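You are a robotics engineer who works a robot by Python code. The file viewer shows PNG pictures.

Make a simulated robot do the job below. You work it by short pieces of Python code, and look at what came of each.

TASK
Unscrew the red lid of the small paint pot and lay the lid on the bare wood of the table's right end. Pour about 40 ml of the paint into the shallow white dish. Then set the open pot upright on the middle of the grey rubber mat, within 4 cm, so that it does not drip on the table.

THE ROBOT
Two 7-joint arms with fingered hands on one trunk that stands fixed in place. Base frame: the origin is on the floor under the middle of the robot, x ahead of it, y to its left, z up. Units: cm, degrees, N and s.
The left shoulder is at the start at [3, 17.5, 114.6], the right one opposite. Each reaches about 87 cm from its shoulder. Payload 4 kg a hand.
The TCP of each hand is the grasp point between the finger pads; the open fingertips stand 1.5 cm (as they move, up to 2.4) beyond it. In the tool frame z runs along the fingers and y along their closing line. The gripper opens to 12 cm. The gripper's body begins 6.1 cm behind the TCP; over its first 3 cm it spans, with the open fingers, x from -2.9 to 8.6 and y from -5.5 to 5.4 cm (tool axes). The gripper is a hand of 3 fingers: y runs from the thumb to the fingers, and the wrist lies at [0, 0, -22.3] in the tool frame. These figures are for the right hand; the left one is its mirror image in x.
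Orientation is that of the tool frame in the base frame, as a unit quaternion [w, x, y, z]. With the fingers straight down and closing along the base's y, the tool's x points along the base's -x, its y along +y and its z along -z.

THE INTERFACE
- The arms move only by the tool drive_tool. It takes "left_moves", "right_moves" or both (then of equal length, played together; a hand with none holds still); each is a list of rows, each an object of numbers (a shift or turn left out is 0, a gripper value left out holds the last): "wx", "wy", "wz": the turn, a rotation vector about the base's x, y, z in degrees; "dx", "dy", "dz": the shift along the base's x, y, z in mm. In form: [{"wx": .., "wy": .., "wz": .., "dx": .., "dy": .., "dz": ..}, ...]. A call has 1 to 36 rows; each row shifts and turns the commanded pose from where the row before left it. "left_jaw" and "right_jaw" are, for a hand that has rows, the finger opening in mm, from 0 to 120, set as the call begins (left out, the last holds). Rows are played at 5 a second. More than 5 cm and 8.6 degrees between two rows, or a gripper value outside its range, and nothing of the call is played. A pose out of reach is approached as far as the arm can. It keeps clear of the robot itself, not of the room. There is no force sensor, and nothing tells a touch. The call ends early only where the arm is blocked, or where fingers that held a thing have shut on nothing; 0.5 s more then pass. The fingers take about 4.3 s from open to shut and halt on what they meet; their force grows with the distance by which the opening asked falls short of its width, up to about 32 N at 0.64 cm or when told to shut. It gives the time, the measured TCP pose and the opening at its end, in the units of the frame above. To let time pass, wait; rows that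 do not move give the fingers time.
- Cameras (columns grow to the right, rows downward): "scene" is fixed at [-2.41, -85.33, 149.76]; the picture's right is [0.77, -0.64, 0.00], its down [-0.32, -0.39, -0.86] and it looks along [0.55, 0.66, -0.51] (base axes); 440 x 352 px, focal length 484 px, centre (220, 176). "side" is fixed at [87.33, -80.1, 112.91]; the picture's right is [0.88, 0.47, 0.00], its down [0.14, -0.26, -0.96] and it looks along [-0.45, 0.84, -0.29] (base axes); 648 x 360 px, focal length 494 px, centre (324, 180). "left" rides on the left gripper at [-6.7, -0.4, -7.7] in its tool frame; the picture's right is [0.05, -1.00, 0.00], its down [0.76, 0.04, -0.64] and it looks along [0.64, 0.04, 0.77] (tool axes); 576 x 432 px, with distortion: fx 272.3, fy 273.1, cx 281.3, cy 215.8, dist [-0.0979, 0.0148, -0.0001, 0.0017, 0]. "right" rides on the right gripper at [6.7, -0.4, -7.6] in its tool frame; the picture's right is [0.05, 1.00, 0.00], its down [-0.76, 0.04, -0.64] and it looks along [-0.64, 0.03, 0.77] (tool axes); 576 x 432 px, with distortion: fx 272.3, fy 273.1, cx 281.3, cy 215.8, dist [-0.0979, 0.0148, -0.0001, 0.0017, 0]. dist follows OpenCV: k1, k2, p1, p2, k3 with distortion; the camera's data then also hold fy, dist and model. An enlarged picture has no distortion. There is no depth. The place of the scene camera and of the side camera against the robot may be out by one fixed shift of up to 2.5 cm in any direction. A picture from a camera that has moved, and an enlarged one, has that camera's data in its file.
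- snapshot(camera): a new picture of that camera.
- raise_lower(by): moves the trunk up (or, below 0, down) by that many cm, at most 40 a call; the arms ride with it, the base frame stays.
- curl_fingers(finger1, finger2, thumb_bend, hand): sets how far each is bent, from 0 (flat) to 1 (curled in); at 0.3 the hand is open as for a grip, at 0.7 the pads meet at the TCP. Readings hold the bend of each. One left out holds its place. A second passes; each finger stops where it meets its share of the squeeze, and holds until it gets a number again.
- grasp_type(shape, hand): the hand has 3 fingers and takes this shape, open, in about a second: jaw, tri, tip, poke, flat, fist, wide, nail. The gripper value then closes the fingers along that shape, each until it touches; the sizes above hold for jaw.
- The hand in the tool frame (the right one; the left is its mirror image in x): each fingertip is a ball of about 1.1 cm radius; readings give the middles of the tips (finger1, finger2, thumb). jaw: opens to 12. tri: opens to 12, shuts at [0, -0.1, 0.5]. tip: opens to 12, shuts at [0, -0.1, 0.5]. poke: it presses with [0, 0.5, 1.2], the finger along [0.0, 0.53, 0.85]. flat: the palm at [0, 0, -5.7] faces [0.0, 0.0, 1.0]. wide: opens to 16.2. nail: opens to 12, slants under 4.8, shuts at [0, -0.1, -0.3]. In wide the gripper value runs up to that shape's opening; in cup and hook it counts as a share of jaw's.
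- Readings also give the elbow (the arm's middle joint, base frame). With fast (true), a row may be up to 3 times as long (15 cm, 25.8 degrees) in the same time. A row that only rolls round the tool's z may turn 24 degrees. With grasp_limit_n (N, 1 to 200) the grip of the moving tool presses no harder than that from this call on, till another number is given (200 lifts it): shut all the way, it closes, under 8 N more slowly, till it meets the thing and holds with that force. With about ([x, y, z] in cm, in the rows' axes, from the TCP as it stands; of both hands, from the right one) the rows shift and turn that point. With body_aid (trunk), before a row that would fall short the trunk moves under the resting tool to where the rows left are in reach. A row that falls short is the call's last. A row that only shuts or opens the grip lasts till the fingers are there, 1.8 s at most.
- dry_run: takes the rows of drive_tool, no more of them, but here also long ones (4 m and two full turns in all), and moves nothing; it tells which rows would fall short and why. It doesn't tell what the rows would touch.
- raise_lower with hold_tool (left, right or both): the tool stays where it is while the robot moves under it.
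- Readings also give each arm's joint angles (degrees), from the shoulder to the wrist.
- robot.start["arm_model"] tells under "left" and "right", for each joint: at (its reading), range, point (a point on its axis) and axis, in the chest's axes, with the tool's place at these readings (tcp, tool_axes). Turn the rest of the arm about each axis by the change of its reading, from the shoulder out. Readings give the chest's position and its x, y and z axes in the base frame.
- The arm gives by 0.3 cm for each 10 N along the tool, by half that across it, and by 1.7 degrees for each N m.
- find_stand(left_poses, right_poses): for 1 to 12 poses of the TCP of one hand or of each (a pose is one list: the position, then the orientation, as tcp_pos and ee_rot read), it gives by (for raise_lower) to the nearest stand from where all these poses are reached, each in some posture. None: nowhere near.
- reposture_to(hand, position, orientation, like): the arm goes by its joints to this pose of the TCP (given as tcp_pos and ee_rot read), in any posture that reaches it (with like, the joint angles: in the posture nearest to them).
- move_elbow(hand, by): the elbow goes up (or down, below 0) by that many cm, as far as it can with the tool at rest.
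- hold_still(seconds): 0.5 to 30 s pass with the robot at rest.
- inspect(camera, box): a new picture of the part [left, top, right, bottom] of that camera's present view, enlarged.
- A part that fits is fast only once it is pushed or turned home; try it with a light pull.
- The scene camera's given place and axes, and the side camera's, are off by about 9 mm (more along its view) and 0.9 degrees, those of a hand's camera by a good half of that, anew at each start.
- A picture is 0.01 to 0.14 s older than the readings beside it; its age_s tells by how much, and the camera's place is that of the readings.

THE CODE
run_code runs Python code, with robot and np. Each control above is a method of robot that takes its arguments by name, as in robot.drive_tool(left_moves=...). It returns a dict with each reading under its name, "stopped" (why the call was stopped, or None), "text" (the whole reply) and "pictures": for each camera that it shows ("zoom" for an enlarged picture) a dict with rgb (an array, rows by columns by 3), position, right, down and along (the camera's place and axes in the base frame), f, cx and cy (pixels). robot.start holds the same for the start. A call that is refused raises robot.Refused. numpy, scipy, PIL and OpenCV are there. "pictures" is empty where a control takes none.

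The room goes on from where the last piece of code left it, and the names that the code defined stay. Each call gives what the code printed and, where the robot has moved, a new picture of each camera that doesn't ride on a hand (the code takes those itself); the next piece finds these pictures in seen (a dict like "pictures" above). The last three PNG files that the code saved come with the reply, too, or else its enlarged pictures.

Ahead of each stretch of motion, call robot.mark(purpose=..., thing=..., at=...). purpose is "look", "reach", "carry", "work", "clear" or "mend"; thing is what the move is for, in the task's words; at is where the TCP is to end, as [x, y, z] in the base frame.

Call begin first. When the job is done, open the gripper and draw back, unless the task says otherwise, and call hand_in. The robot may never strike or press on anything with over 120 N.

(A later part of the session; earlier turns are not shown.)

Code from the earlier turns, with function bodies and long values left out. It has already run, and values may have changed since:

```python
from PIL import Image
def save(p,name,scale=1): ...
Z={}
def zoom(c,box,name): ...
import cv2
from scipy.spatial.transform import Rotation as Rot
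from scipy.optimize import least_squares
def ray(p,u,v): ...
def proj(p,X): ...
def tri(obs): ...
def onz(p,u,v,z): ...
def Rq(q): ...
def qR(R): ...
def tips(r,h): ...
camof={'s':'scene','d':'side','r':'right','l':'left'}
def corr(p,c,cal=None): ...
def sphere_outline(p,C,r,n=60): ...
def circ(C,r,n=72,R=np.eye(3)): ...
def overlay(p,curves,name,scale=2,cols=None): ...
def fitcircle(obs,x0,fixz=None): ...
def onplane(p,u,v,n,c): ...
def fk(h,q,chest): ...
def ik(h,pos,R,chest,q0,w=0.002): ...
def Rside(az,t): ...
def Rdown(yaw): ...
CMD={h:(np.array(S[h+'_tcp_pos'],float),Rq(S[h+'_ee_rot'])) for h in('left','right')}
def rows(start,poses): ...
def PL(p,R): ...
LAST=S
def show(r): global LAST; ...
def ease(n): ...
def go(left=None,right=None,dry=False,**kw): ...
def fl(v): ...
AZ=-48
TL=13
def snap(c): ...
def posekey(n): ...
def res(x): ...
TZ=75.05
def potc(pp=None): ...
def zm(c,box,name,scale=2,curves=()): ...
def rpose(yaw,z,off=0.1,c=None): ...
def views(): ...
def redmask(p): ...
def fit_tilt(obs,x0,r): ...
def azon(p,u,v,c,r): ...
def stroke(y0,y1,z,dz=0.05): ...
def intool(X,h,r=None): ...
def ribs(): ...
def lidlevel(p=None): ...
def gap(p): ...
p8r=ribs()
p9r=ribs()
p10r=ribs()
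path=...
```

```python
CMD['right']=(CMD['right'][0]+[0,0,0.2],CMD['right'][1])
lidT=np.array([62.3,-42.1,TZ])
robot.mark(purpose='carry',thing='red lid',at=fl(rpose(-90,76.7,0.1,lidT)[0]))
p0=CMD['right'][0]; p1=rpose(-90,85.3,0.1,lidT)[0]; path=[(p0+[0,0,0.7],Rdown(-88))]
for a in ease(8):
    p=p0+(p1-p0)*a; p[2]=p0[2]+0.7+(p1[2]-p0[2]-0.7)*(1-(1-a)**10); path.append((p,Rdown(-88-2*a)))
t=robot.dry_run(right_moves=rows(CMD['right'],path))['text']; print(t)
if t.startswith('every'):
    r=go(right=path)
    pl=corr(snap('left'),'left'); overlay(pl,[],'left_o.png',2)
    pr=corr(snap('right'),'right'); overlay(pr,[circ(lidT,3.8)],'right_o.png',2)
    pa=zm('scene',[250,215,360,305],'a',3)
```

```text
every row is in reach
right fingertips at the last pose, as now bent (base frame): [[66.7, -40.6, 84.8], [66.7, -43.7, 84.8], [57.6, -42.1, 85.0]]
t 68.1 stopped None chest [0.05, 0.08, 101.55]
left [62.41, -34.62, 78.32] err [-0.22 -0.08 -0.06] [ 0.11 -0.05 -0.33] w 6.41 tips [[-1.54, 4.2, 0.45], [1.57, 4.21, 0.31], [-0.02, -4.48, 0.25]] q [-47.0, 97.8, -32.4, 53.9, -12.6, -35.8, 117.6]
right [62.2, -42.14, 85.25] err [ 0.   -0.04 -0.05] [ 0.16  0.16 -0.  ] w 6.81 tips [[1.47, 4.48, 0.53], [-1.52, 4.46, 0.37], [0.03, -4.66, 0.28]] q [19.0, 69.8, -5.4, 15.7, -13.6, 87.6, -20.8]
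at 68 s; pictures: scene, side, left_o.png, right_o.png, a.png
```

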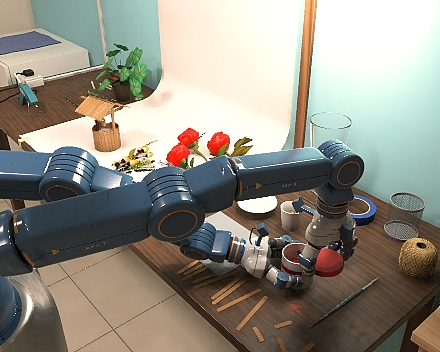

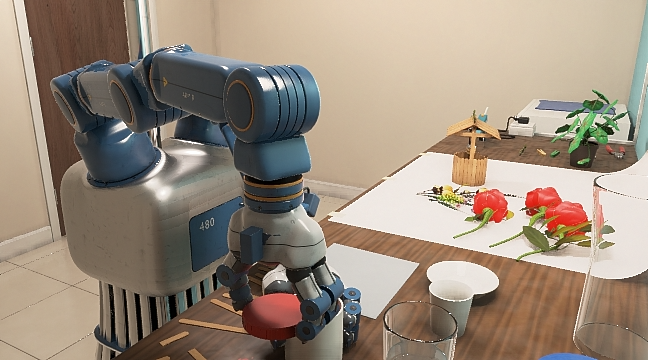

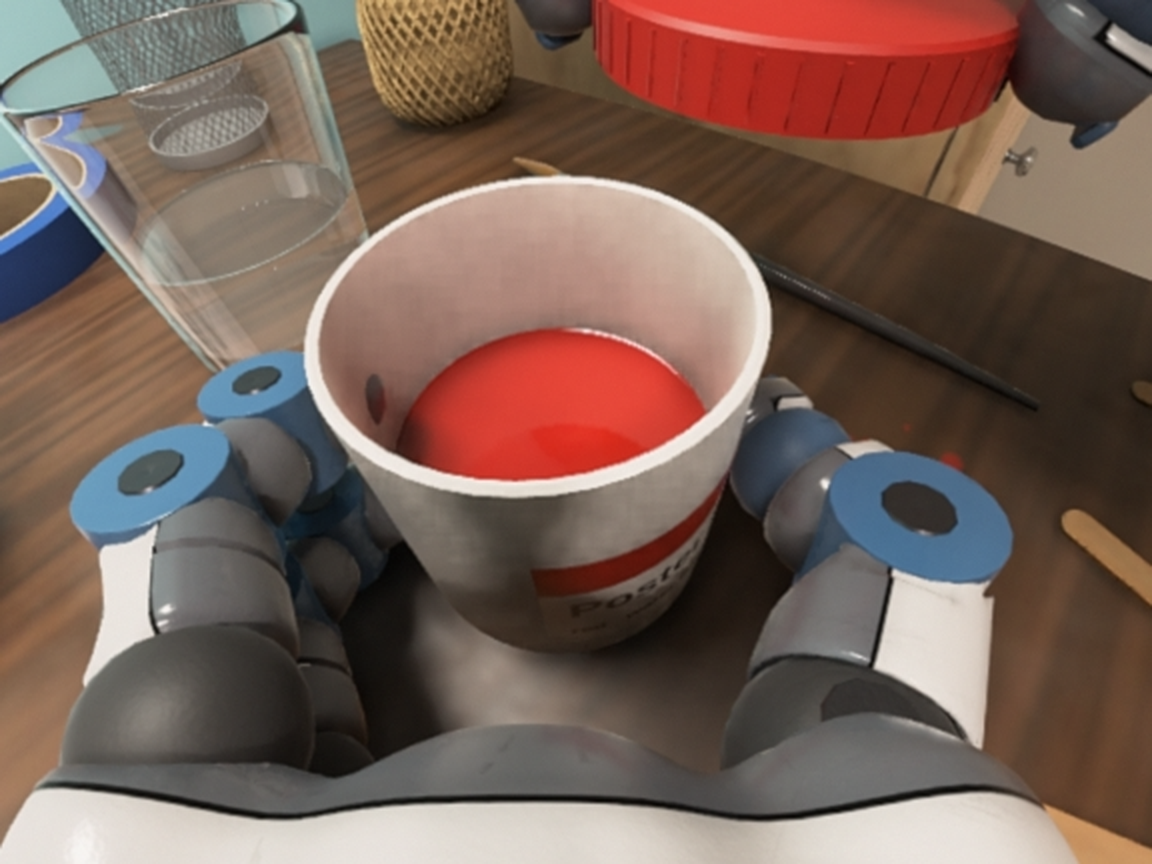

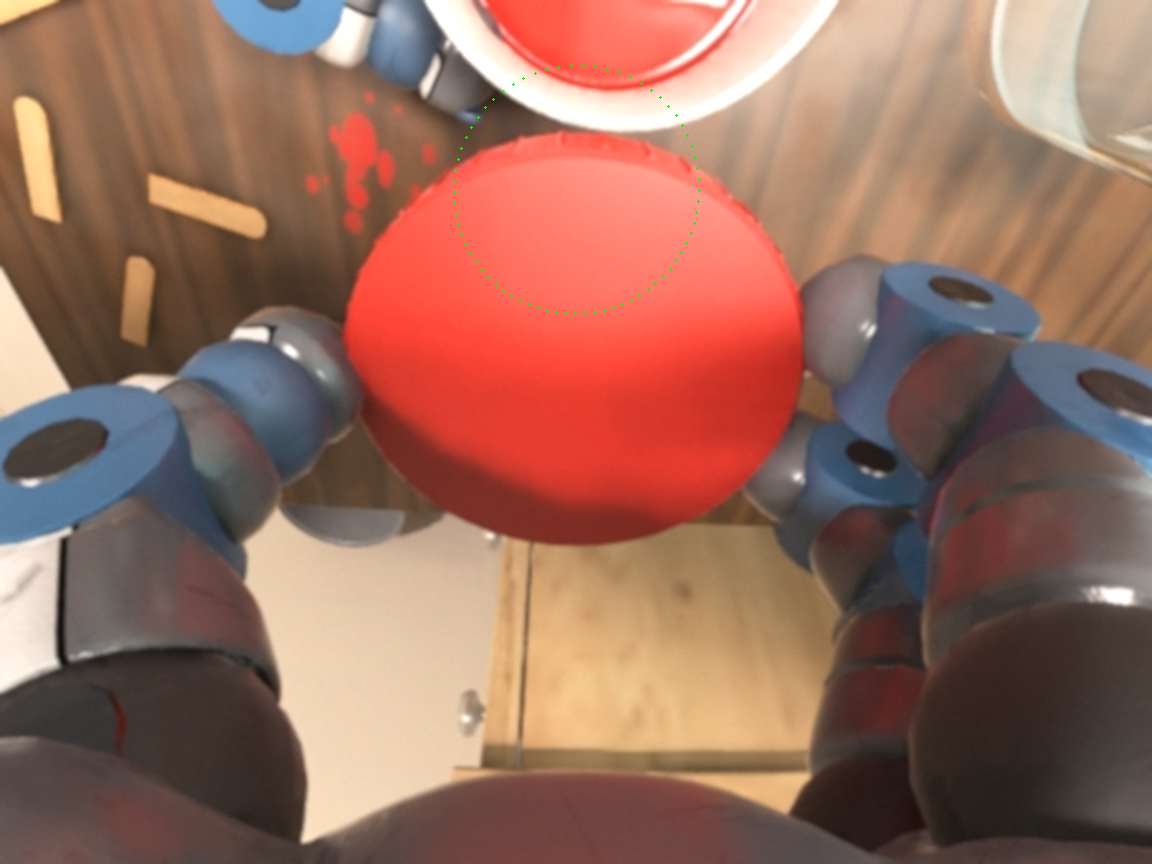

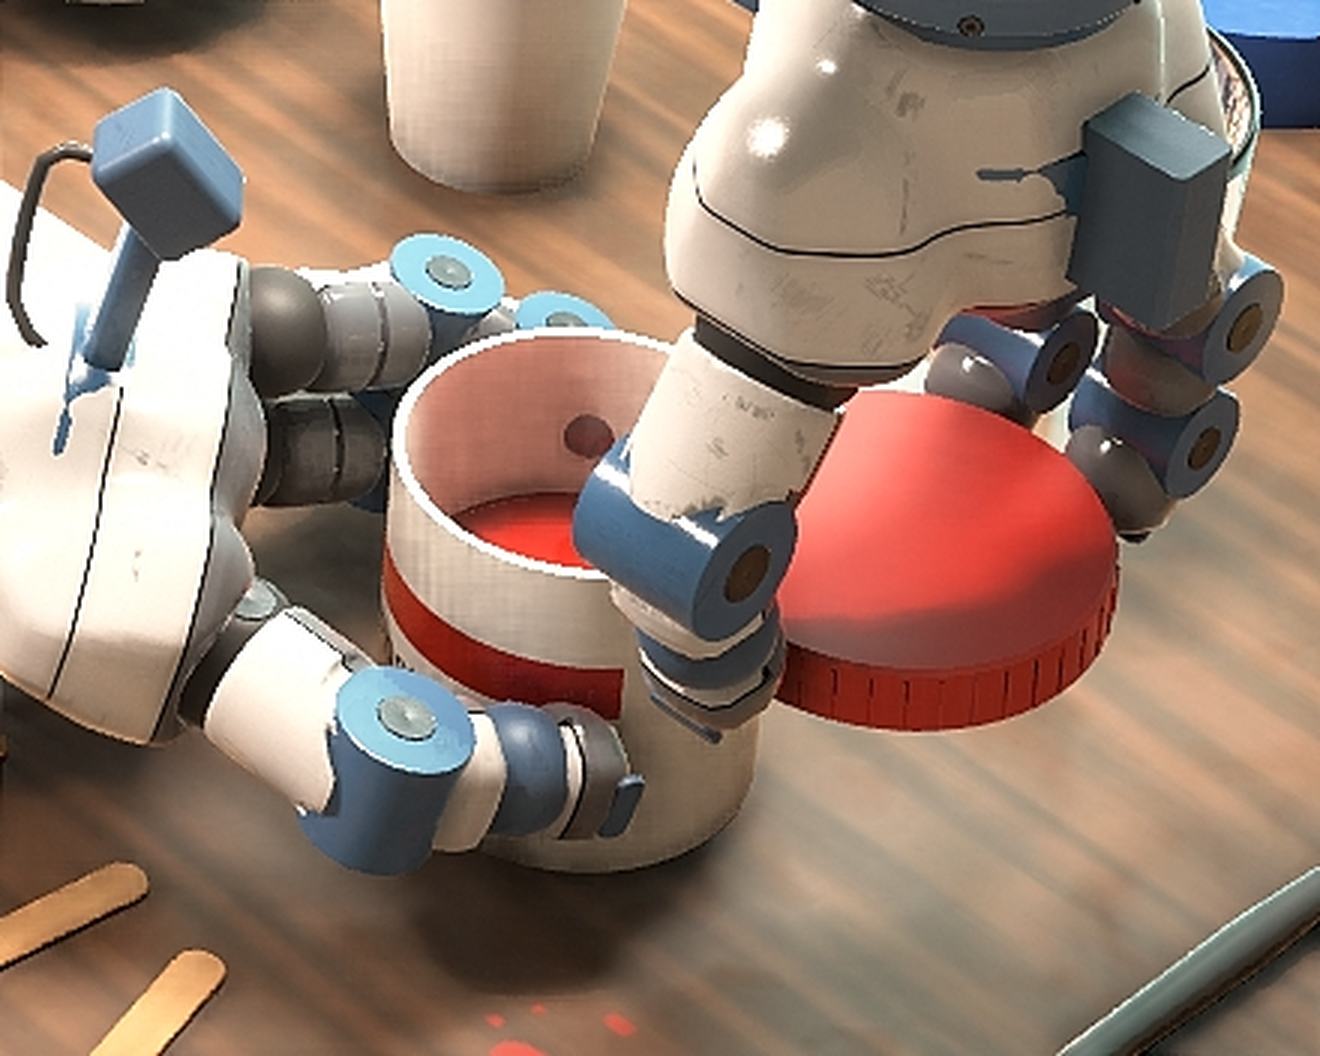

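```python
pz=zm('left',[140,75,400,270],'z',2); PZ0=pz; PL0=pl; PA0=pa; S_open=LAST
def ring_edges(p,C,R,r0,r1,feat,thr,angs,n=80,first=True):
    a=np.asarray(p['rgb']).astype(np.float32); F=feat(a).astype(np.float32); out=[]
    for t in np.radians(angs):
        rr=np.linspace(r0,r1,n); X=C+np.outer(rr,R@np.array([np.cos(t),np.sin(t),0])); uv=proj(p,X)
        if uv.min()<1 or uv[:,0].max()>a.shape[1]-2 or uv[:,1].max()>a.shape[0]-2: continue
        f=cv2.remap(F,(uv[:,0]-0.5).astype(np.float32)[None],(uv[:,1]-0.5).astype(np.float32)[None],cv2.INTER_LINEAR)[0]
        k=np.where((f[:-1]<thr)&(f[1:]>=thr))[0]
        if len(k): k=k[0]; s=(thr-f[k])/(f[k+1]-f[k]); out.append(uv[k]+(uv[k+1]-uv[k])*s)
    return np.array(out)
print(fitcircle([(pl,[(305/2,350/2),(555/2,176/2),(771/2,315/2),(510/2,496/2)]),(pa,[(391/3,430/3),(575/3,326/3),(590/3,579/3),(440/3,528/3)])],[62.75,-35,82.1,3.6]))
print(fitcircle([(pl,[(318/2,345/2),(555/2,183/2),(758/2,315/2),(510/2,480/2)]),(pa,[(402/3,430/3),(575/3,335/3),(590/3,569/3)])],[62.75,-35,82.1,3.45]))
```

```text
(array([ 62.83, -35.16,  82.16,   3.64]), 1.62)
(array([ 62.78, -35.11,  82.22,   3.39]), 1.17)
at 68 s; pictures: z.png
```

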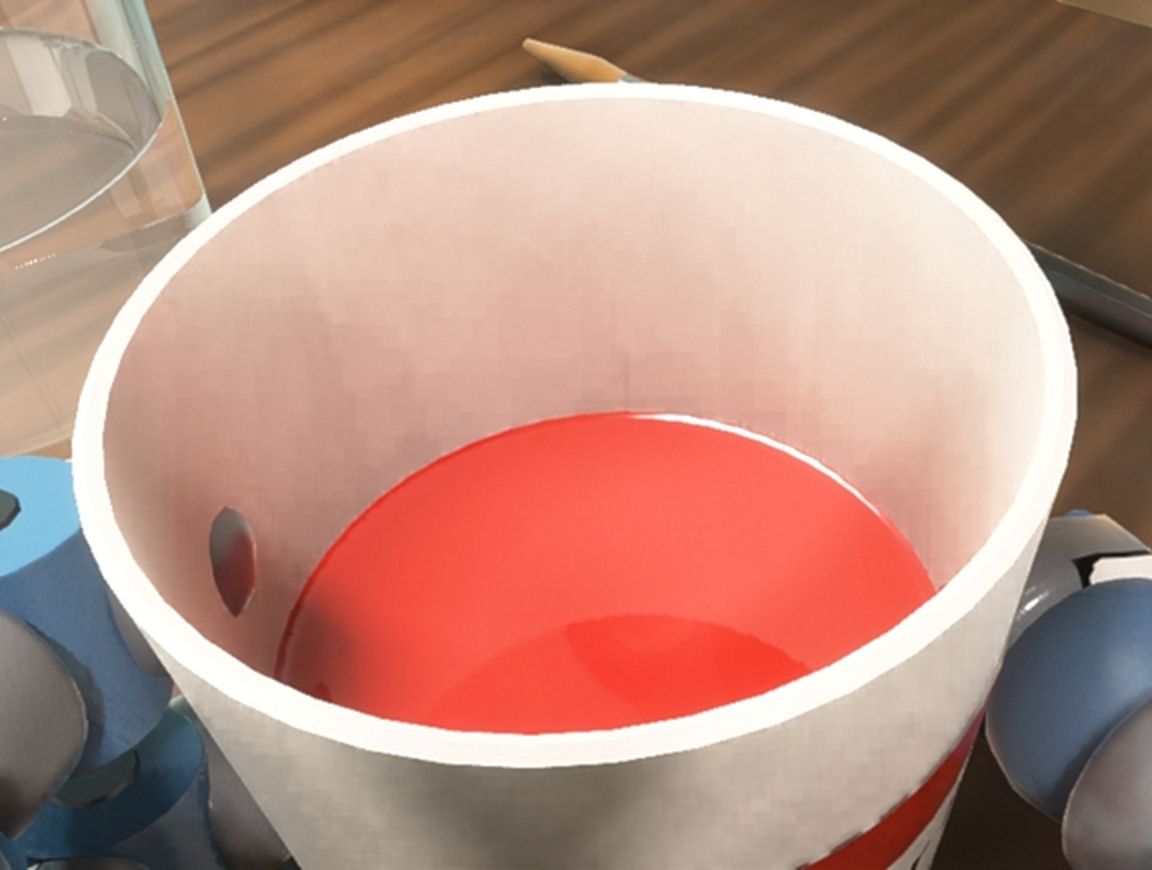

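```python
outer=np.array([(72,462),(640,83),(1077,385),(530,768),(213,213),(1025,243),(165,655),(1050,515)])/2
inner=np.array([(103,450),(640,98),(1047,385),(530,734),(273,677),(936,594)])/2
paint=np.array([(273,677),(350,524),(460,451),(620,411),(750,428),(860,490),(936,594)])/2
def hitcyl(p,u,v,C,R,r,far=True):
    o,d=ray(p,u,v); o=(o-C)@R; d=d@R; a=d[:2]@d[:2]; b=o[:2]@d[:2]; t=(-b+(1 if far else -1)*np.sqrt(max(0,b*b-a*(o[:2]@o[:2]-r*r))))/a; return o+t*d
def f(x):
    R=Rot.from_rotvec(np.radians([x[3],x[4],0])).as_matrix(); out=[]
    for pts,rr in((outer,3.6),(inner,x[5])):
        for u,v in pts: out.append(np.linalg.norm(onplane(pz,u,v,R[:,2],R[:,2]@x[:3])-x[:3])-rr)
    for u,v in[(293/2,869/2),(920/2,869/2)]:
        o,d=ray(pz,u,v); n=np.cross(d,R[:,2]); out.append(abs((o-x[:3])@n)/np.linalg.norm(n)-3.6)
    return np.array(out)
s=least_squares(f,[62.8,-35.1,82.2,0,0,3.4]); print(s.x,s.fun)
Cr=s.x[:3]; Rr=Rot.from_rotvec(np.radians([s.x[3],s.x[4],0])).as_matrix(); RI=s.x[5]
print([round(hitcyl(pz,u,v,Cr,Rr,RI)[2],2) for u,v in paint])
print('bottom',hitcyl(pl,560/2,653/2,Cr,Rr,3.6,False))
Cs,e=fitcircle([(pa,[(391/3,430/3),(575/3,326/3),(590/3,579/3),(440/3,528/3)])],[62.75,-35,82.15,3.6],fixz=82.15); print(Cs,e)
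print([hitcyl(pa,u/3,v/3,Cs[:3],np.eye(3),3.4) for u,v in[(453,514),(540,491)]],hitcyl(pa,590/3,872/3,Cs[:3],np.eye(3),3.6,False))
print('rim in tool',intool(Cr,'left'),Rr[:,2]@Rq(LAST['left_ee_rot']),np.array([0,0,1])@Rside(AZ,TL))
# brush
print(tri([(pl,1038/2,407/2),(corr(Z['s_st'],'scene'),1196/3,772/3)]),tri([(pl,513/2,160/2),(corr(Z['r_pot'],'right'),77,289)]))
print([onz(pl,u/2,v/2,75.4) for u,v in[(770,266),(850,308)]])
```

```text
[ 62.81 -35.11  82.22  -0.6   -0.68   3.37] [-0.01  0.02 -0.01 -0.01 -0.03  0.02  0.02  0.01  0.   -0.01  0.02  0.
 -0.   -0.01  0.03 -0.03]
[np.float64(-3.91), np.float64(-3.88), np.float64(-3.91), np.float64(-3.82), np.float64(-3.77), np.float64(-3.77), np.float64(-3.73)]
bottom [-2.37  2.71 -6.98]
[ 62.66 -35.05  82.15   3.62] 0.38
[array([ 0.38,  3.38, -3.94]), array([ 2.08,  2.69, -3.86])] [-2.24 -2.82 -7.09]
rim in tool [-3.94 -0.02 -0.26] [-0.97 -0.   -0.24] [-0.97  0.   -0.22]
(array([ 53.8 , -46.69,  75.23]), [0.05, 0.05]) (array([ 76.52, -47.69,  75.59]), [0.02, 0.02])
[array([ 63.35, -47.54,  75.4 ]), array([ 60.13, -47.11,  75.4 ])]
at 68 s; pictures: none, as the robot has not moved
```

```python
ZC={n:corr(Z[n],camof[n[0]]) for n in Z}
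D,e=fitcircle([(ZC['s_dish'],[(53,138),(140,89),(231,142),(143,190)]),(ZC['d_dish'],[(198,108),(295,68),(436,135),(360,178)]),(ZC['r_dish'],[(253,219),(390,138),(479,192),(345,275)])],[75,-9.5,77.2,5]); print('dish',D,e)
CMD['left']=(np.array([62.48,-34.58,78.31]),CMD['left'][1])
rim0=np.array([62.75,-35.08,82.15]); RL0=Rside(AZ,TL); rimT=(rim0-CMD['left'][0])@RL0; upT=np.array([0,0,1.])@RL0
RI=3.39; HI=6.85; HP=7.1
def vol(th,h_low,H=HI):
    # h_low: height of the surface on the low wall, from the inner bottom
    x=np.linspace(-RI,RI,2001); h=np.clip(h_low-(RI-x)*np.tan(np.radians(th)),0,H); return float(np.trapezoid(2*np.sqrt(RI*RI-x*x)*h,x)) if hasattr(np,'trapezoid') else float(np.trapz(2*np.sqrt(RI*RI-x*x)*h,x))
print('V0',vol(0,HI-3.87),[(t,round(vol(t,HI),1)) for t in range(46,70,2)])
PD=-70; HD=-25
pv=np.array([np.cos(np.radians(PD)),np.sin(np.radians(PD)),0]); ax=np.cross([0,0,1],pv)
def upright(bottom,hd):
    R=Rside(hd,TL); return (np.array(bottom)+[0,0,HP]-R@rimT,R)
def pour(th,lip,hd=HD):
    T=Rot.from_rotvec(ax*np.radians(th)).as_matrix(); R=T@Rside(hd,TL); return (np.array(lip)-T@pv*3.6-R@rimT,R)
sph=[([-1.5,4.2,0.4],1.45),([1.5,4.2,0.4],1.45),([0,-4.48,0.25],1.55),([0,-5.3,-2.7],1.95),([1.5,4.7,-0.7],1.8),([1.5,5.2,-2.7],1.85),([0,-3.5,-7],2.8),([4.3,0,-8.3],1.5)]
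def clear(pose):
    p,R=pose; Rp=R@RL0.T; C=p+R@rimT
    pts=np.vstack([circ(C-Rp[:,2]*h,3.6,48,Rp) for h in np.linspace(0,HP,15)]); rad=np.zeros(len(pts))
    pts=np.vstack([pts]+[p+R@np.array(c) for c,_ in sph]); rad=np.r_[rad,[r for _,r in sph]]
    def dcyl(c,r,z): return (np.hypot(np.maximum(0,np.linalg.norm(pts[:,:2]-c,axis=1)-r),np.maximum(0,pts[:,2]-z))-rad).min()
    return np.array([dcyl(D[:2],D[3],D[2]),dcyl([76,-21.1],3,81.1),dcyl([75.9,-35.1],4,84.2),(pts[:,2]-rad).min()-TZ])
def lipat(th):
    back=np.interp(th,[0,30,48,66],[3.2,2.2,1.5,1.3]); z=np.interp(th,[0,20,35,48,56,62,70],[86.2,85.5,84.4,82.6,81.7,81.1,80.5])
    return np.array([D[0],D[1],z])-back*pv
ch=np.array(LAST['chest position']); q=LAST['left_joint angles']
for th in(0,10,20,30,40,48,52,56,60,64,68):
    ps=pour(th,lipat(th)); q,e=ik('left',*ps,ch,q); print(th,ps[0],clear(ps),q.round(0),round(e,2))
```

```text
dish [74.89 -9.61 77.41  5.49] 0.8
V0 107.5871473522389 [(46, 120.6), (48, 111.8), (50, 103.2), (52, 94.8), (54, 86.7), (56, 79.0), (58, 71.6), (60, 64.5), (62, 57.8), (64, 51.5), (66, 45.4), (68, 39.7)]
0 [72.12 -2.86 82.36] [ 1.69 10.64 23.05  3.49] [-34.  80. -43.  83. -13. -51. 120.] 0.0
10 [72.03 -2.61 82.78] [ 1.45 10.95 23.37  3.81] [-37.  78. -46.  84. -17. -42. 119.] 0.0
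20 [71.99 -2.49 83.29] [ 1.42 11.24 23.66  3.78] [-40.  76. -48.  83. -23. -32. 119.] 0.0
30 [72.   -2.51 83.48] [ 1.23 11.24 23.48  3.57] [-41.  75. -47.  81. -30. -20. 118.] 0.0
40 [72.08 -2.75 83.39] [ 1.23 10.57 23.08  3.22] [-40.  73. -42.  76. -37.  -7. 115.] 0.0
48 [72.19 -3.05 83.07] [ 1.2  10.03 22.76  2.8 ] [-38.  72. -36.  71. -40.   5. 109.] 0.0
52 [72.22 -3.14 83.01] [ 1.25  9.92 22.7   2.73] [-37.  73. -33.  69. -41.  10. 106.] 0.0
56 [72.26 -3.25 82.94] [ 1.23  9.83 22.64  2.68] [-36.  73. -31.  66. -41.  16. 103.] 0.0
60 [72.31 -3.38 82.92] [ 1.1   9.76 22.58  2.7 ] [-35.  74. -29.  62. -41.  22.  99.] 0.0
64 [72.37 -3.54 82.94] [ 1.03  9.71 22.51  2.79] [-35.  76. -28.  58. -41.  27.  95.] 0.0
68 [72.43 -3.7  83.  ] [ 1.01  9.67 22.46  2.94] [-34.  77. -26.  54. -41.  33.  92.] 0.0
at 68 s; pictures: none, as the robot has not moved
```

```python
ps_=corr(seen['side'],'side'); pc_=corr(seen['scene'],'scene')
print('rose',tri([(ps_,490,206),(pc_,179,155)]),'stems',onz(ps_,455,237,75.3),onz(ps_,489,247,75.3))
b0=rim0-[0,0,HP]; e0=pour(0,lipat(0)); b1=e0[0]+e0[1]@rimT-[0,0,HP]
def bez(Ps,t):
    Ps=[np.array(p,float) for p in Ps]
    while len(Ps)>1: Ps=[a+(b-a)*t for a,b in zip(Ps[:-1],Ps[1:])]
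    return Ps[0]
n=24; s_=np.arange(1,n+1)/n; s_=3*s_**2-2*s_**3
Lpath=[]
for i,a in enumerate(s_):
    b=bez([b0,b0+[-1.0,9,0],b1+[-7,-7,0],b1],a); u=(i+1)/n; b[2]=b0[2]+(b1[2]-b0[2])*np.sin(min(1,u/0.65)*np.pi/2)
    Lpath.append(upright(b,AZ+(HD-AZ)*a))
lidT=np.array([62.3,-42.15,TZ]); p0=CMD['right'][0]; p1=rpose(-90,76.95,0.1,lidT)[0]
Rpath=[(p0,Rdown(-90))]*7+[(p0+(p1-p0)*(3*u*u-2*u**3),Rdown(-90)) for u in np.arange(1,15)/14]+[(p1,Rdown(-90))]*3
for l in Lpath[:10]: print(l[0],clear(l))
print(np.min([clear(l) for l in Lpath],0))
go(Lpath,Rpath,dry=True)
```

```text
rose (array([72.89, 23.69, 78.49]), [0.29, 0.29]) stems [68.92 10.18 75.3 ] [75.71  8.58 75.3 ]
[ 62.46 -34.44  78.72] [14.53  9.11  4.81 -0.16]
[ 62.42 -34.04  79.12] [14.22  8.95  4.99  0.25]
[ 62.37 -33.39  79.51] [13.72  8.7   5.3   0.64]
[ 62.32 -32.48  79.9 ] [13.04  8.38  5.76  1.02]
[ 62.3  -31.33  80.26] [12.17  7.89  6.11  1.39]
[ 62.33 -29.94  80.61] [11.13  7.29  6.47  1.74]
[ 62.42 -28.32  80.93] [9.95 6.73 7.   2.06]
[ 62.59 -26.5   81.23] [8.69 6.13 7.72 2.36]
[ 62.86 -24.51  81.5 ] [7.38 5.64 8.65 2.63]
[ 63.24 -22.39  81.73] [6.04 5.5  9.78 2.86]
[ 1.68  5.06  4.81 -0.16]
every row is in reach
left fingertips at the last pose, as now bent (base frame): [[74.5, 0.7, 83.8], [73.9, 1.0, 80.8], [70.4, -7.0, 82.4]]
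right fingertips at the last pose, as now bent (base frame): [[66.7, -40.7, 76.4], [66.7, -43.7, 76.5], [57.6, -42.2, 76.6]]
at 68 s; pictures: scene, side
```

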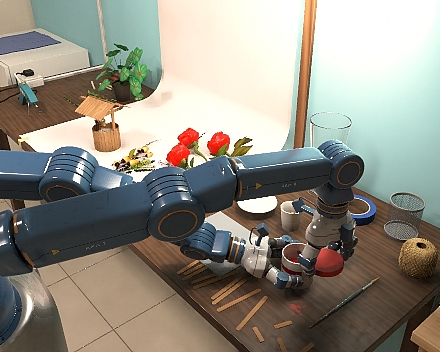

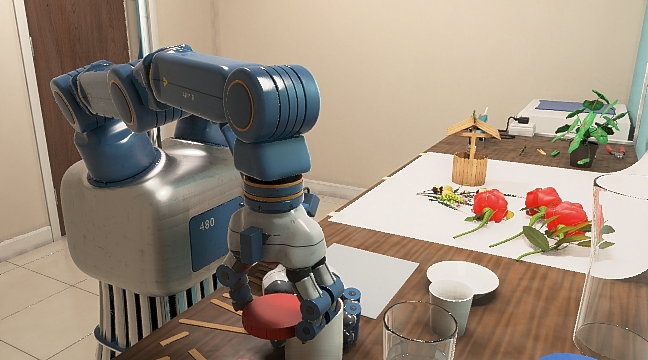

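```python
robot.mark(purpose='carry',thing='red lid',at=fl(p1))
r=go(Lpath,Rpath)
pl=corr(snap('left'),'left'); overlay(pl,[circ(D[:3],D[3])],'left_o.png',2)
pr=corr(snap('right'),'right'); overlay(pr,[],'right_o.png',1.5)
pa=zm('scene',[270,250,380,338],'a',3)
```

```text
t 73.2 stopped None chest [0.05, 0.09, 101.58]
left [72.05, -2.88, 82.55] err [-0.07 -0.02  0.19] [ 0.14  0.2  -0.17] w 6.31 tips [[-1.42, 4.19, 0.5], [1.53, 4.18, 0.33], [-0.06, -4.42, 0.27]] q [-34.3, 79.8, -43.6, 83.6, -13.2, -51.4, 120.9]
right [62.18, -42.23, 76.87] err [-0.02 -0.08 -0.08] [ 0.08  0.24 -0.  ] w 6.83 tips [[1.47, 4.48, 0.53], [-1.52, 4.46, 0.37], [0.03, -4.66, 0.28]] q [21.6, 73.5, -2.5, 22.6, -16.5, 76.9, -19.4]
at 74 s; pictures: scene, side, left_o.png, right_o.png, a.png
```

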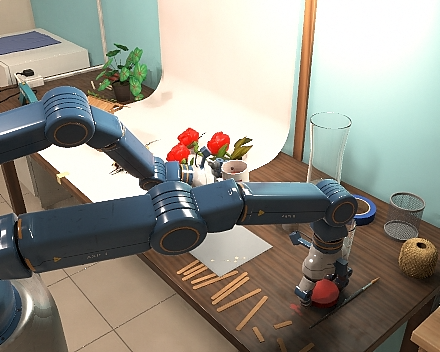

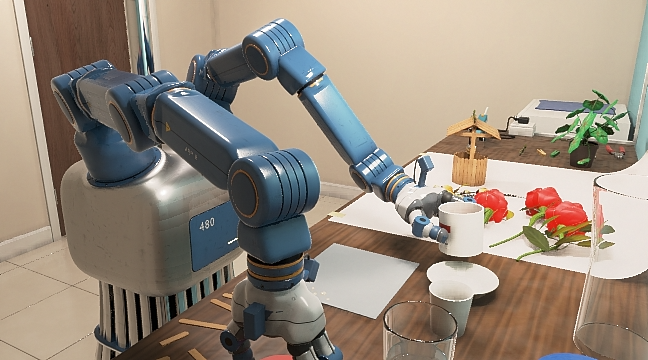

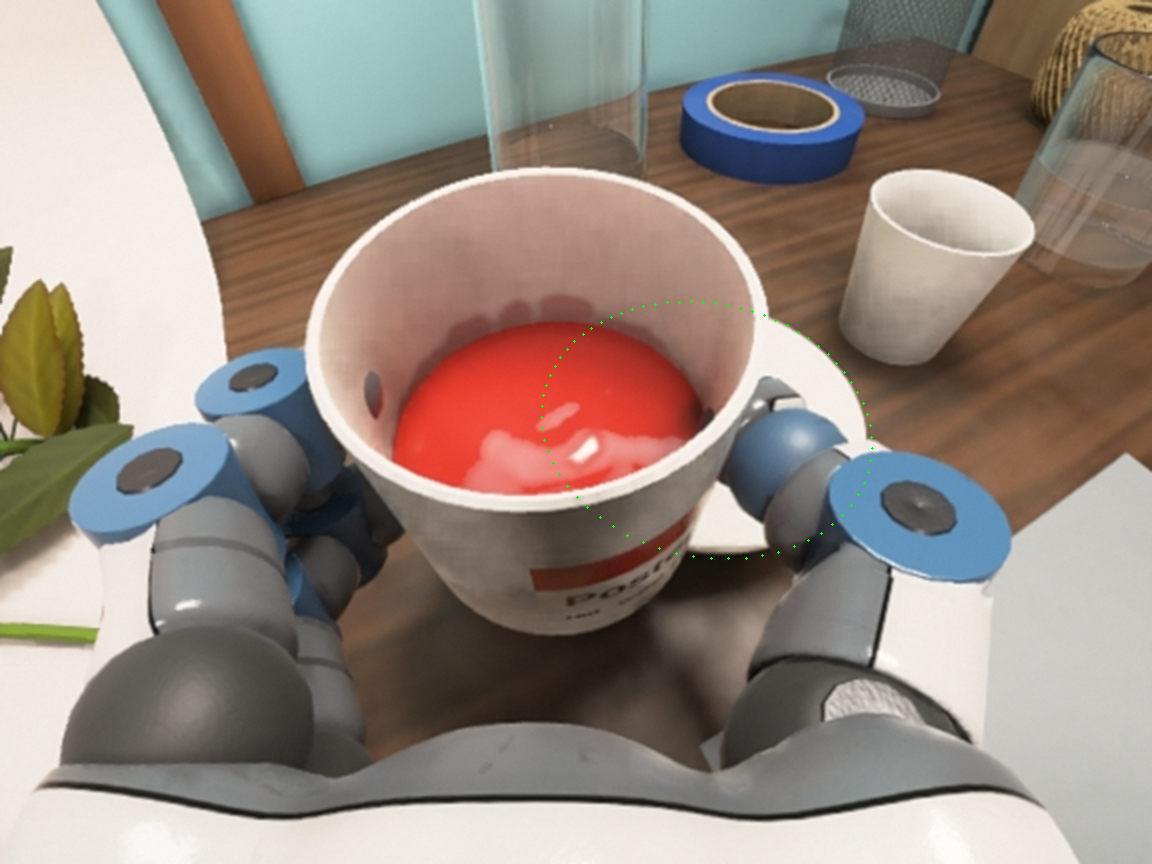

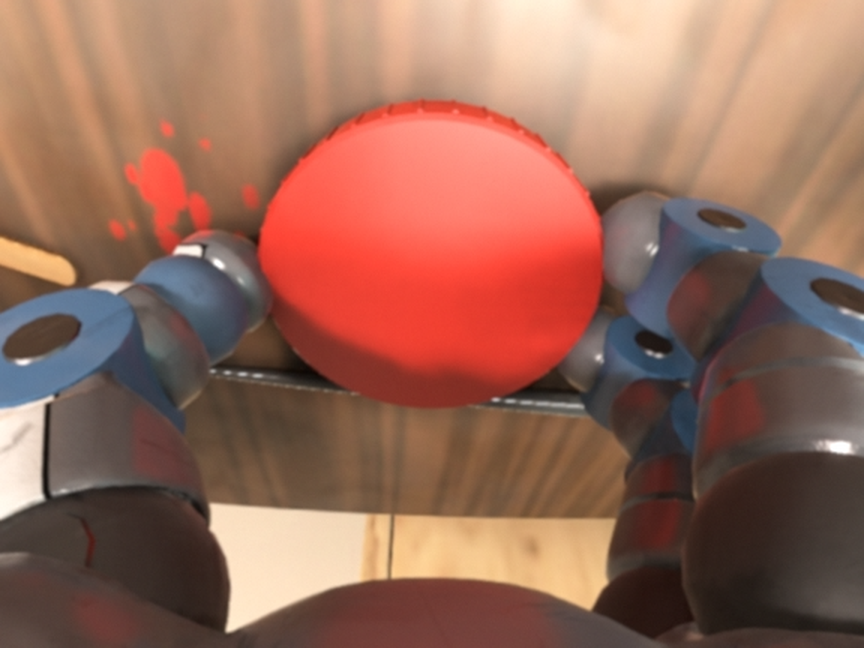

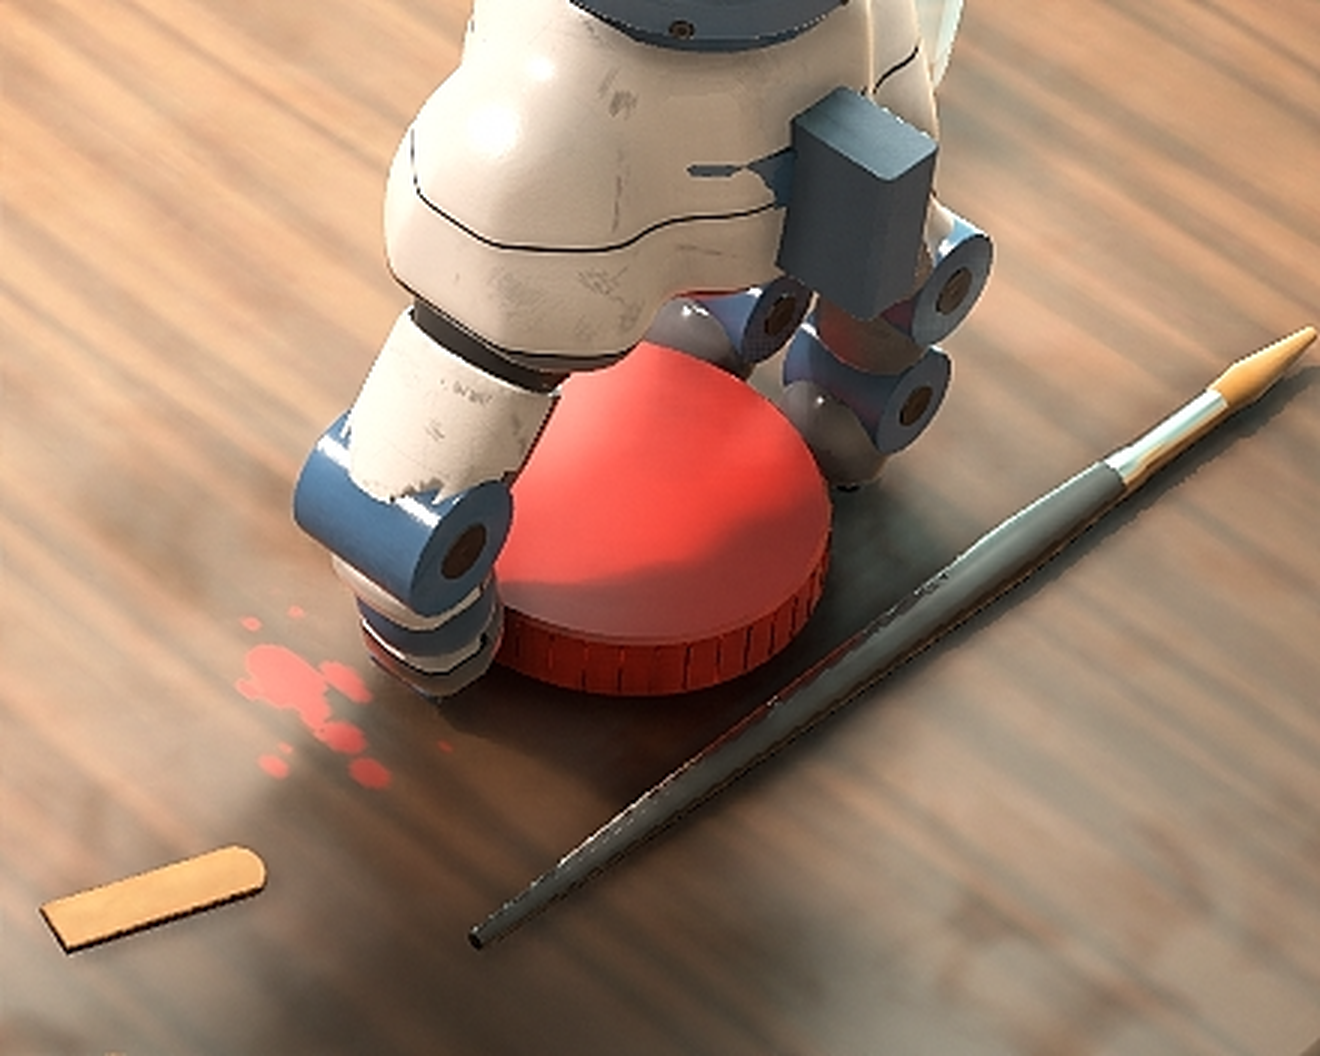

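```python
pz=zm('left',[140,75,400,270],'z',2); PZ1=pz
pb=zm('side',[400,180,530,310],'b',2.5)
```

```text
at 74 s; pictures: z.png, b.png
```

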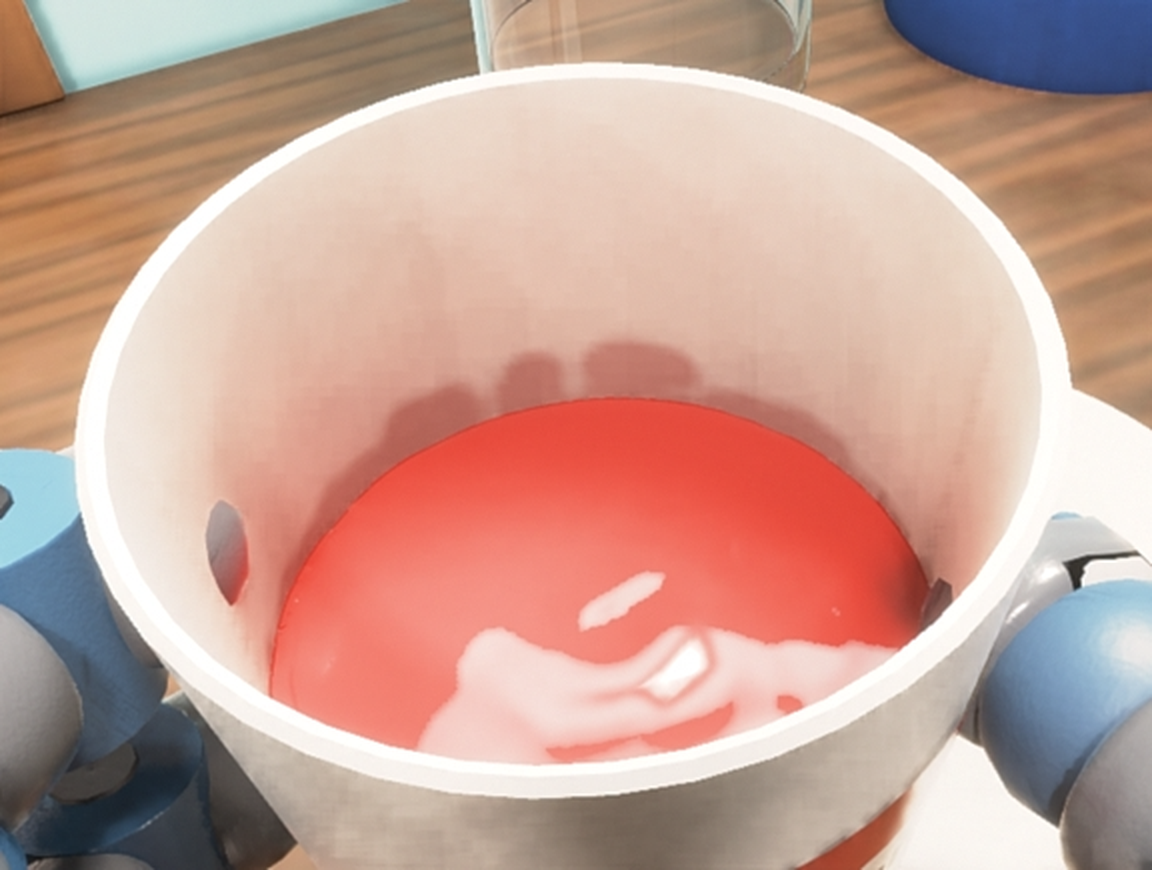

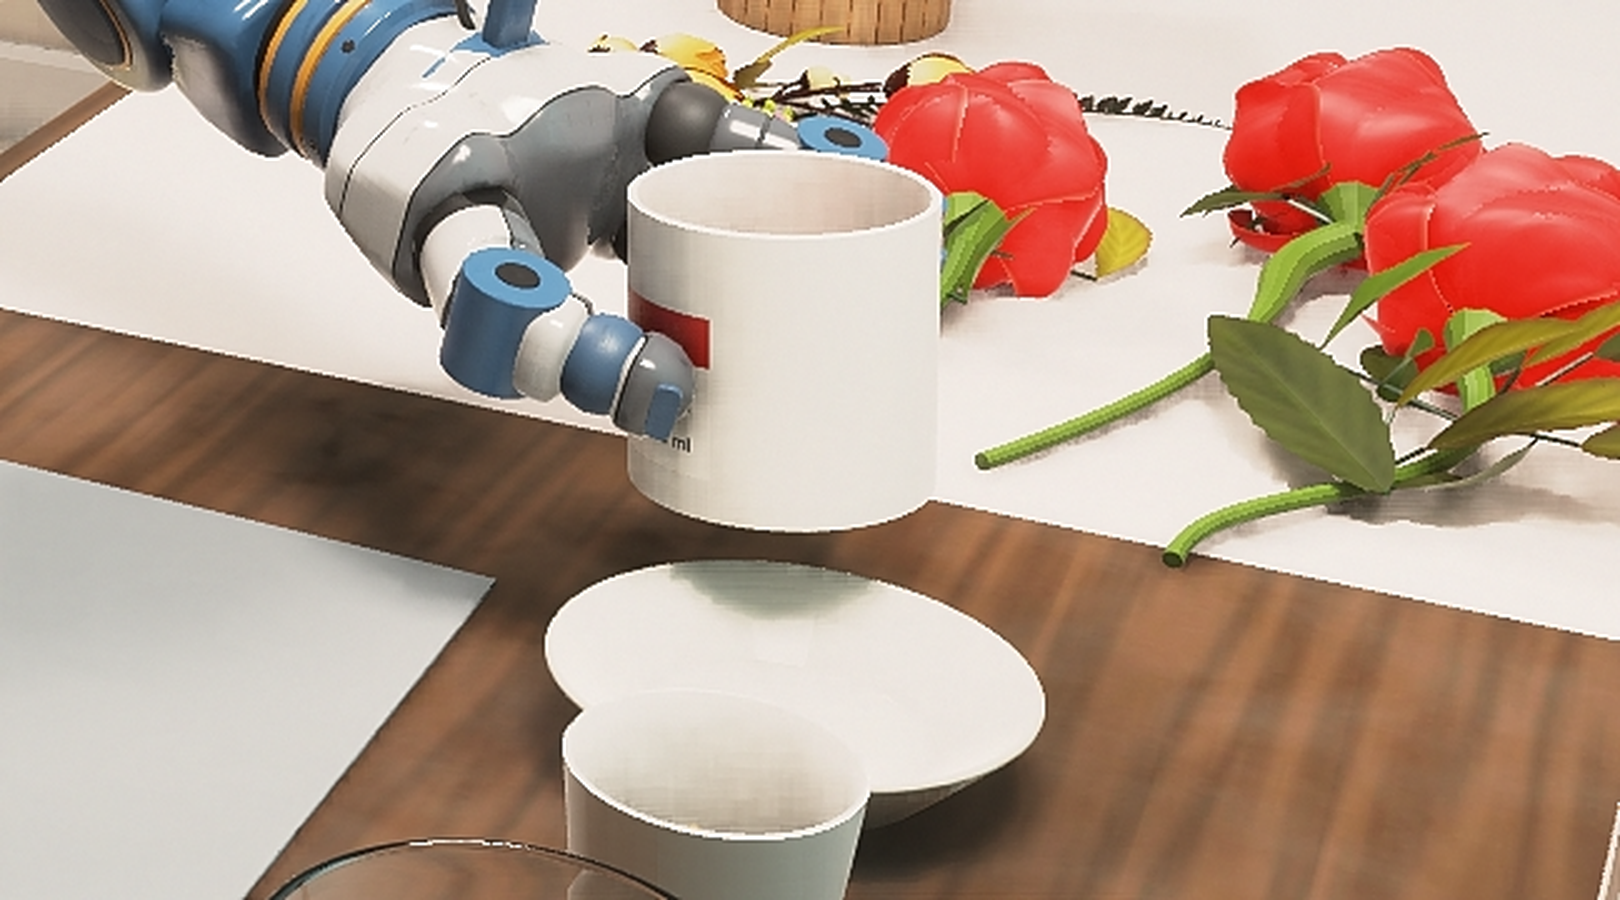

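```python
def potfit(p,outer,inner,sil=(),x0=None):
    Rt=Rq(LAST['left_ee_rot']); pt=np.array(LAST['left_tcp_pos']); R0=Rt@RL0.T
    def RR(x): return R0@Rot.from_rotvec(np.radians([x[3],x[4],0])).as_matrix()
    def f(x):
        R=RR(x); out=[]
        for pts,rr in((outer,3.6),(inner,3.37)):
            for u,v in pts: out.append(np.linalg.norm(onplane(p,u,v,R[:,2],R[:,2]@x[:3])-x[:3])-rr)
        for u,v in sil:
            o,d=ray(p,u,v); n=np.cross(d,R[:,2]); out.append(abs((o-x[:3])@n)/np.linalg.norm(n)-3.6)
        return np.array(out)
    s=least_squares(f,np.r_[pt+Rt@rimT,0,0]); R=RR(s.x); C=s.x[:3]; u=R[:,2]@Rt
    print('rim',C,'in tool',(C-pt)@Rt,'hand pitch for upright',round(np.degrees(np.arctan2(-u[2],-u[0])),1),'roll',round(np.degrees(np.arcsin(u[1])),1),'tilt',round(np.degrees(np.arccos(R[2,2])),1),'toward',round(np.degrees(np.arctan2(R[1,2],R[0,2]))),'res',np.abs(s.fun).max().round(3))
    return C,R
C1,R1=potfit(pz,np.array([(75,450),(610,62),(1071,410),(540,799),(165,665),(1005,617)])/2,np.array([(105,445),(610,77),(1041,410),(540,764),(270,697),(925,630)])/2,np.array([(313,869),(909,792)])/2)
print([(C1+R1@hitcyl(pz,u/2,v/2,C1,R1,3.37))[2].round(2)-C1[2].round(2) for u,v in[(270,690),(340,515),(450,435),(615,397),(780,432),(870,504),(928,595)]])
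park=np.array([53,-42.2,89.])
robot.mark(purpose='clear',thing='red lid',at=fl(park))
p0=CMD['right'][0]
path=[(p0,Rdown(-90))]*3+[(bez([p0,p0+[0,0,8],park],a),Rdown(-90)) for a in ease(10)]
r=go(right=path,right_jaw=90)
pz=zm('left',[140,75,400,270],'z',2); PZ2=pz
pa=zm('scene',[270,250,380,338],'a',2)
```

```text
rim [72.56 -3.13 86.22] in tool [-3.71 -0.01 -0.28] hand pitch for upright 19.3 roll -2.3 tilt 6.5 toward 176 res 0.047
[np.float64(-4.1299999999999955), np.float64(-3.9299999999999926), np.float64(-3.8400000000000034), np.float64(-3.75), np.float64(-3.700000000000003), np.float64(-3.760000000000005), np.float64(-3.530000000000001)]
t 77.8 stopped None chest [0.07, 0.09, 101.57]
left [72.05, -2.89, 82.54] err [-0.07 -0.03  0.18] [ 0.14  0.2  -0.17] w 6.31 tips [[-1.42, 4.19, 0.5], [1.53, 4.18, 0.33], [-0.06, -4.42, 0.27]] q [-34.3, 79.8, -43.6, 83.6, -13.2, -51.5, 120.8]
right [52.93, -42.3, 88.99] err [-0.07 -0.1  -0.01] [-0.08  0.08 -0.  ] w 9.08 tips [[1.55, 5.52, 0.46], [-1.47, 5.5, 0.52], [-0.1, -5.65, 0.38]] q [19.5, 38.2, -4.0, 70.5, -17.7, 64.6, -15.8]
at 78 s; pictures: scene, side, z.png, a.png
```

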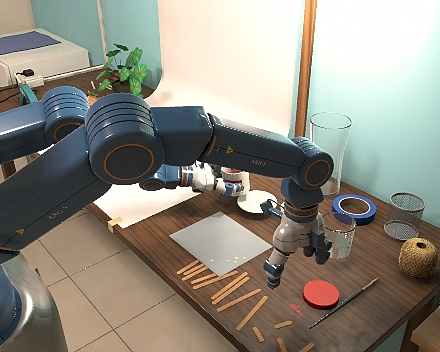

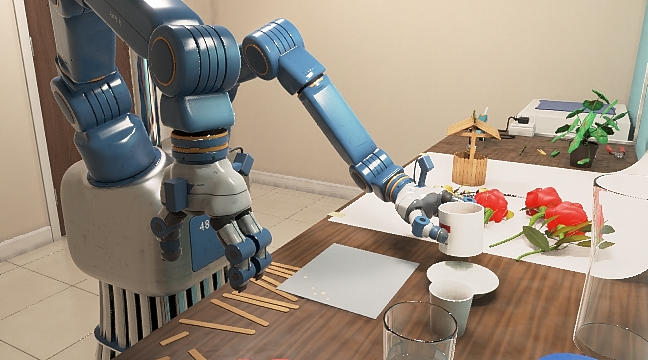

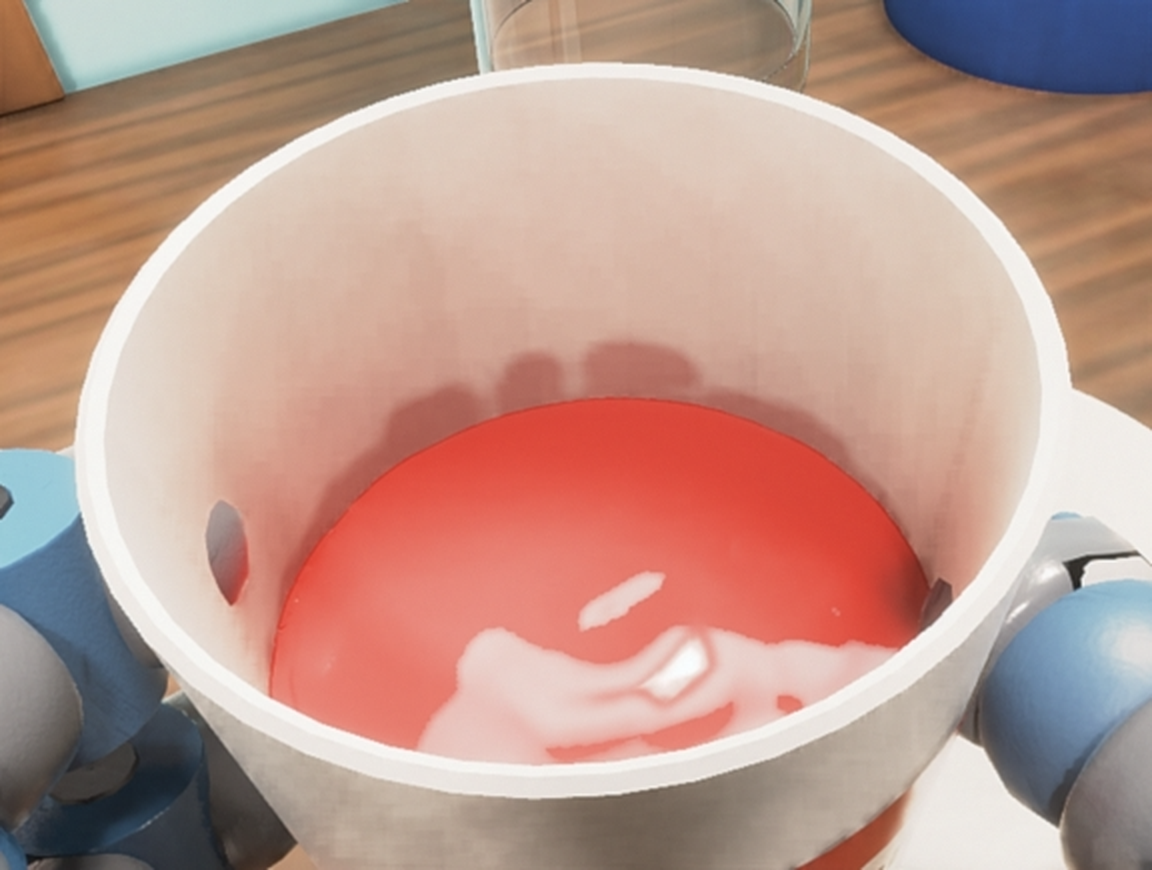

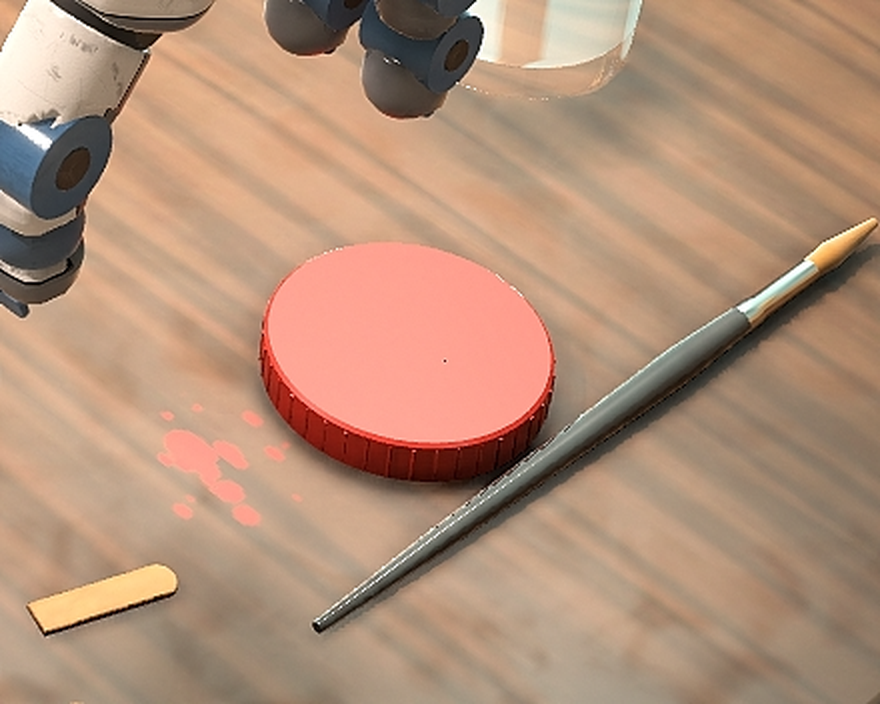

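```python
print('lid',fitcircle([(pa,[(262/2,335/2),(400/2,242/2),(555/2,360/2),(420/2,449/2)])],[62.3,-42.2,76.25,3.8],fixz=76.25))
def potfit2(circs,sils,paints,verbose=True):
    # circs: (pic, pts, radius, depth below rim); sils: (pic, pts); paints: (pic, pts on the inner wall)
    Rt=Rq(LAST['left_ee_rot']); pt=np.array(LAST['left_tcp_pos']); R0=Rt@RL0.T
    def RR(x): return R0@Rot.from_rotvec(np.radians([x[3],x[4],0])).as_matrix()
    def dcurve(p,X,pts):
        uv=proj(p,X); out=[]
        for q in pts:
            d=uv-np.array(q); i=np.argmin((d**2).sum(1)); i=min(max(i,1),len(uv)-2); t=uv[i+1]-uv[i-1]; t/=np.linalg.norm(t); out.append(d[i][0]*t[1]-d[i][1]*t[0])
        return out
    def f(x):
        R=RR(x); out=list(x[6:9]/0.15)
        def C(p): return x[:3]+(x[6:9] if np.linalg.norm(p['position']-pt)>30 else 0)
        for p,pts,rr,h in circs: out+=dcurve(p,circ(C(p)-h*R[:,2],rr,720,R),pts)
        for p,pts in sils:
            for u,v in pts:
                o,d=ray(p,u,v); n=np.cross(d,R[:,2]); out.append((abs((o-C(p))@n)/np.linalg.norm(n)-3.6)*p['f']/np.linalg.norm(o-C(p)))
        for p,pts in paints:
            X=circ(C(p),3.37,720,R); X=X+np.outer((C(p)[2]+x[5]-X[:,2])/R[2,2],R[:,2]); out+=dcurve(p,X,pts)
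        return np.array(out)
    s=least_squares(f,np.r_[pt+Rt@rimT,0,0,-3.8*R0[2,2],0,0,0]); R=RR(s.x); C=s.x[:3]; u=R[:,2]@Rt; th=np.degrees(np.arccos(R[2,2]))
    hl=HI+s.x[5]/R[2,2]+RI*np.tan(np.radians(th))
    print('rim',C,'in tool',(C-pt)@Rt,'pitch for upright',round(np.degrees(np.arctan2(-u[2],-u[0])),1),'roll',round(np.degrees(np.arcsin(u[1])),1),'tilt',round(th,1),'toward',round(np.degrees(np.arctan2(R[1,2],R[0,2]))),'level',round(s.x[5],2),'V',round(vol(th,hl),1),'off',s.x[6:9],'res',np.abs(s.fun).max().round(2))
    return C,R
A=lambda l,s=2: np.array(l,float)/s
C1,R1=potfit2([(pz,A([(75,450),(610,62),(1071,410),(540,799),(165,665),(1005,617),(480,74),(803,91)]),3.6,0),(pz,A([(105,445),(610,77),(1041,410),(540,764),(270,697),(925,630)]),3.37,0),
 (pb,A([(628,192),(785,151),(943,200),(790,238)],2.5),3.6,0),(pb,A([(790,532)],2.5),3.6,7.03),(pl,A([(555,635)]),3.6,7.0)],
 [(pz,A([(313,869),(909,792),(297,843)])),(pb,A([(628,470),(935,480)],2.5))],[(pz,A([(270,690),(340,515),(450,435),(615,397),(780,432),(870,504),(928,595)]))])
```

```text
lid (array([ 62.2 , -42.36,  76.25,   3.84]), 0.04)
rim [72.56 -3.13 86.23] in tool [-3.72  0.   -0.3 ] pitch for upright 19.1 roll -1.5 tilt 6.1 toward 170 level -3.8 V 109.4 off [-0.22 -0.08 -0.  ] res 6.34
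at 78 s; pictures: none, as the robot has not moved
```

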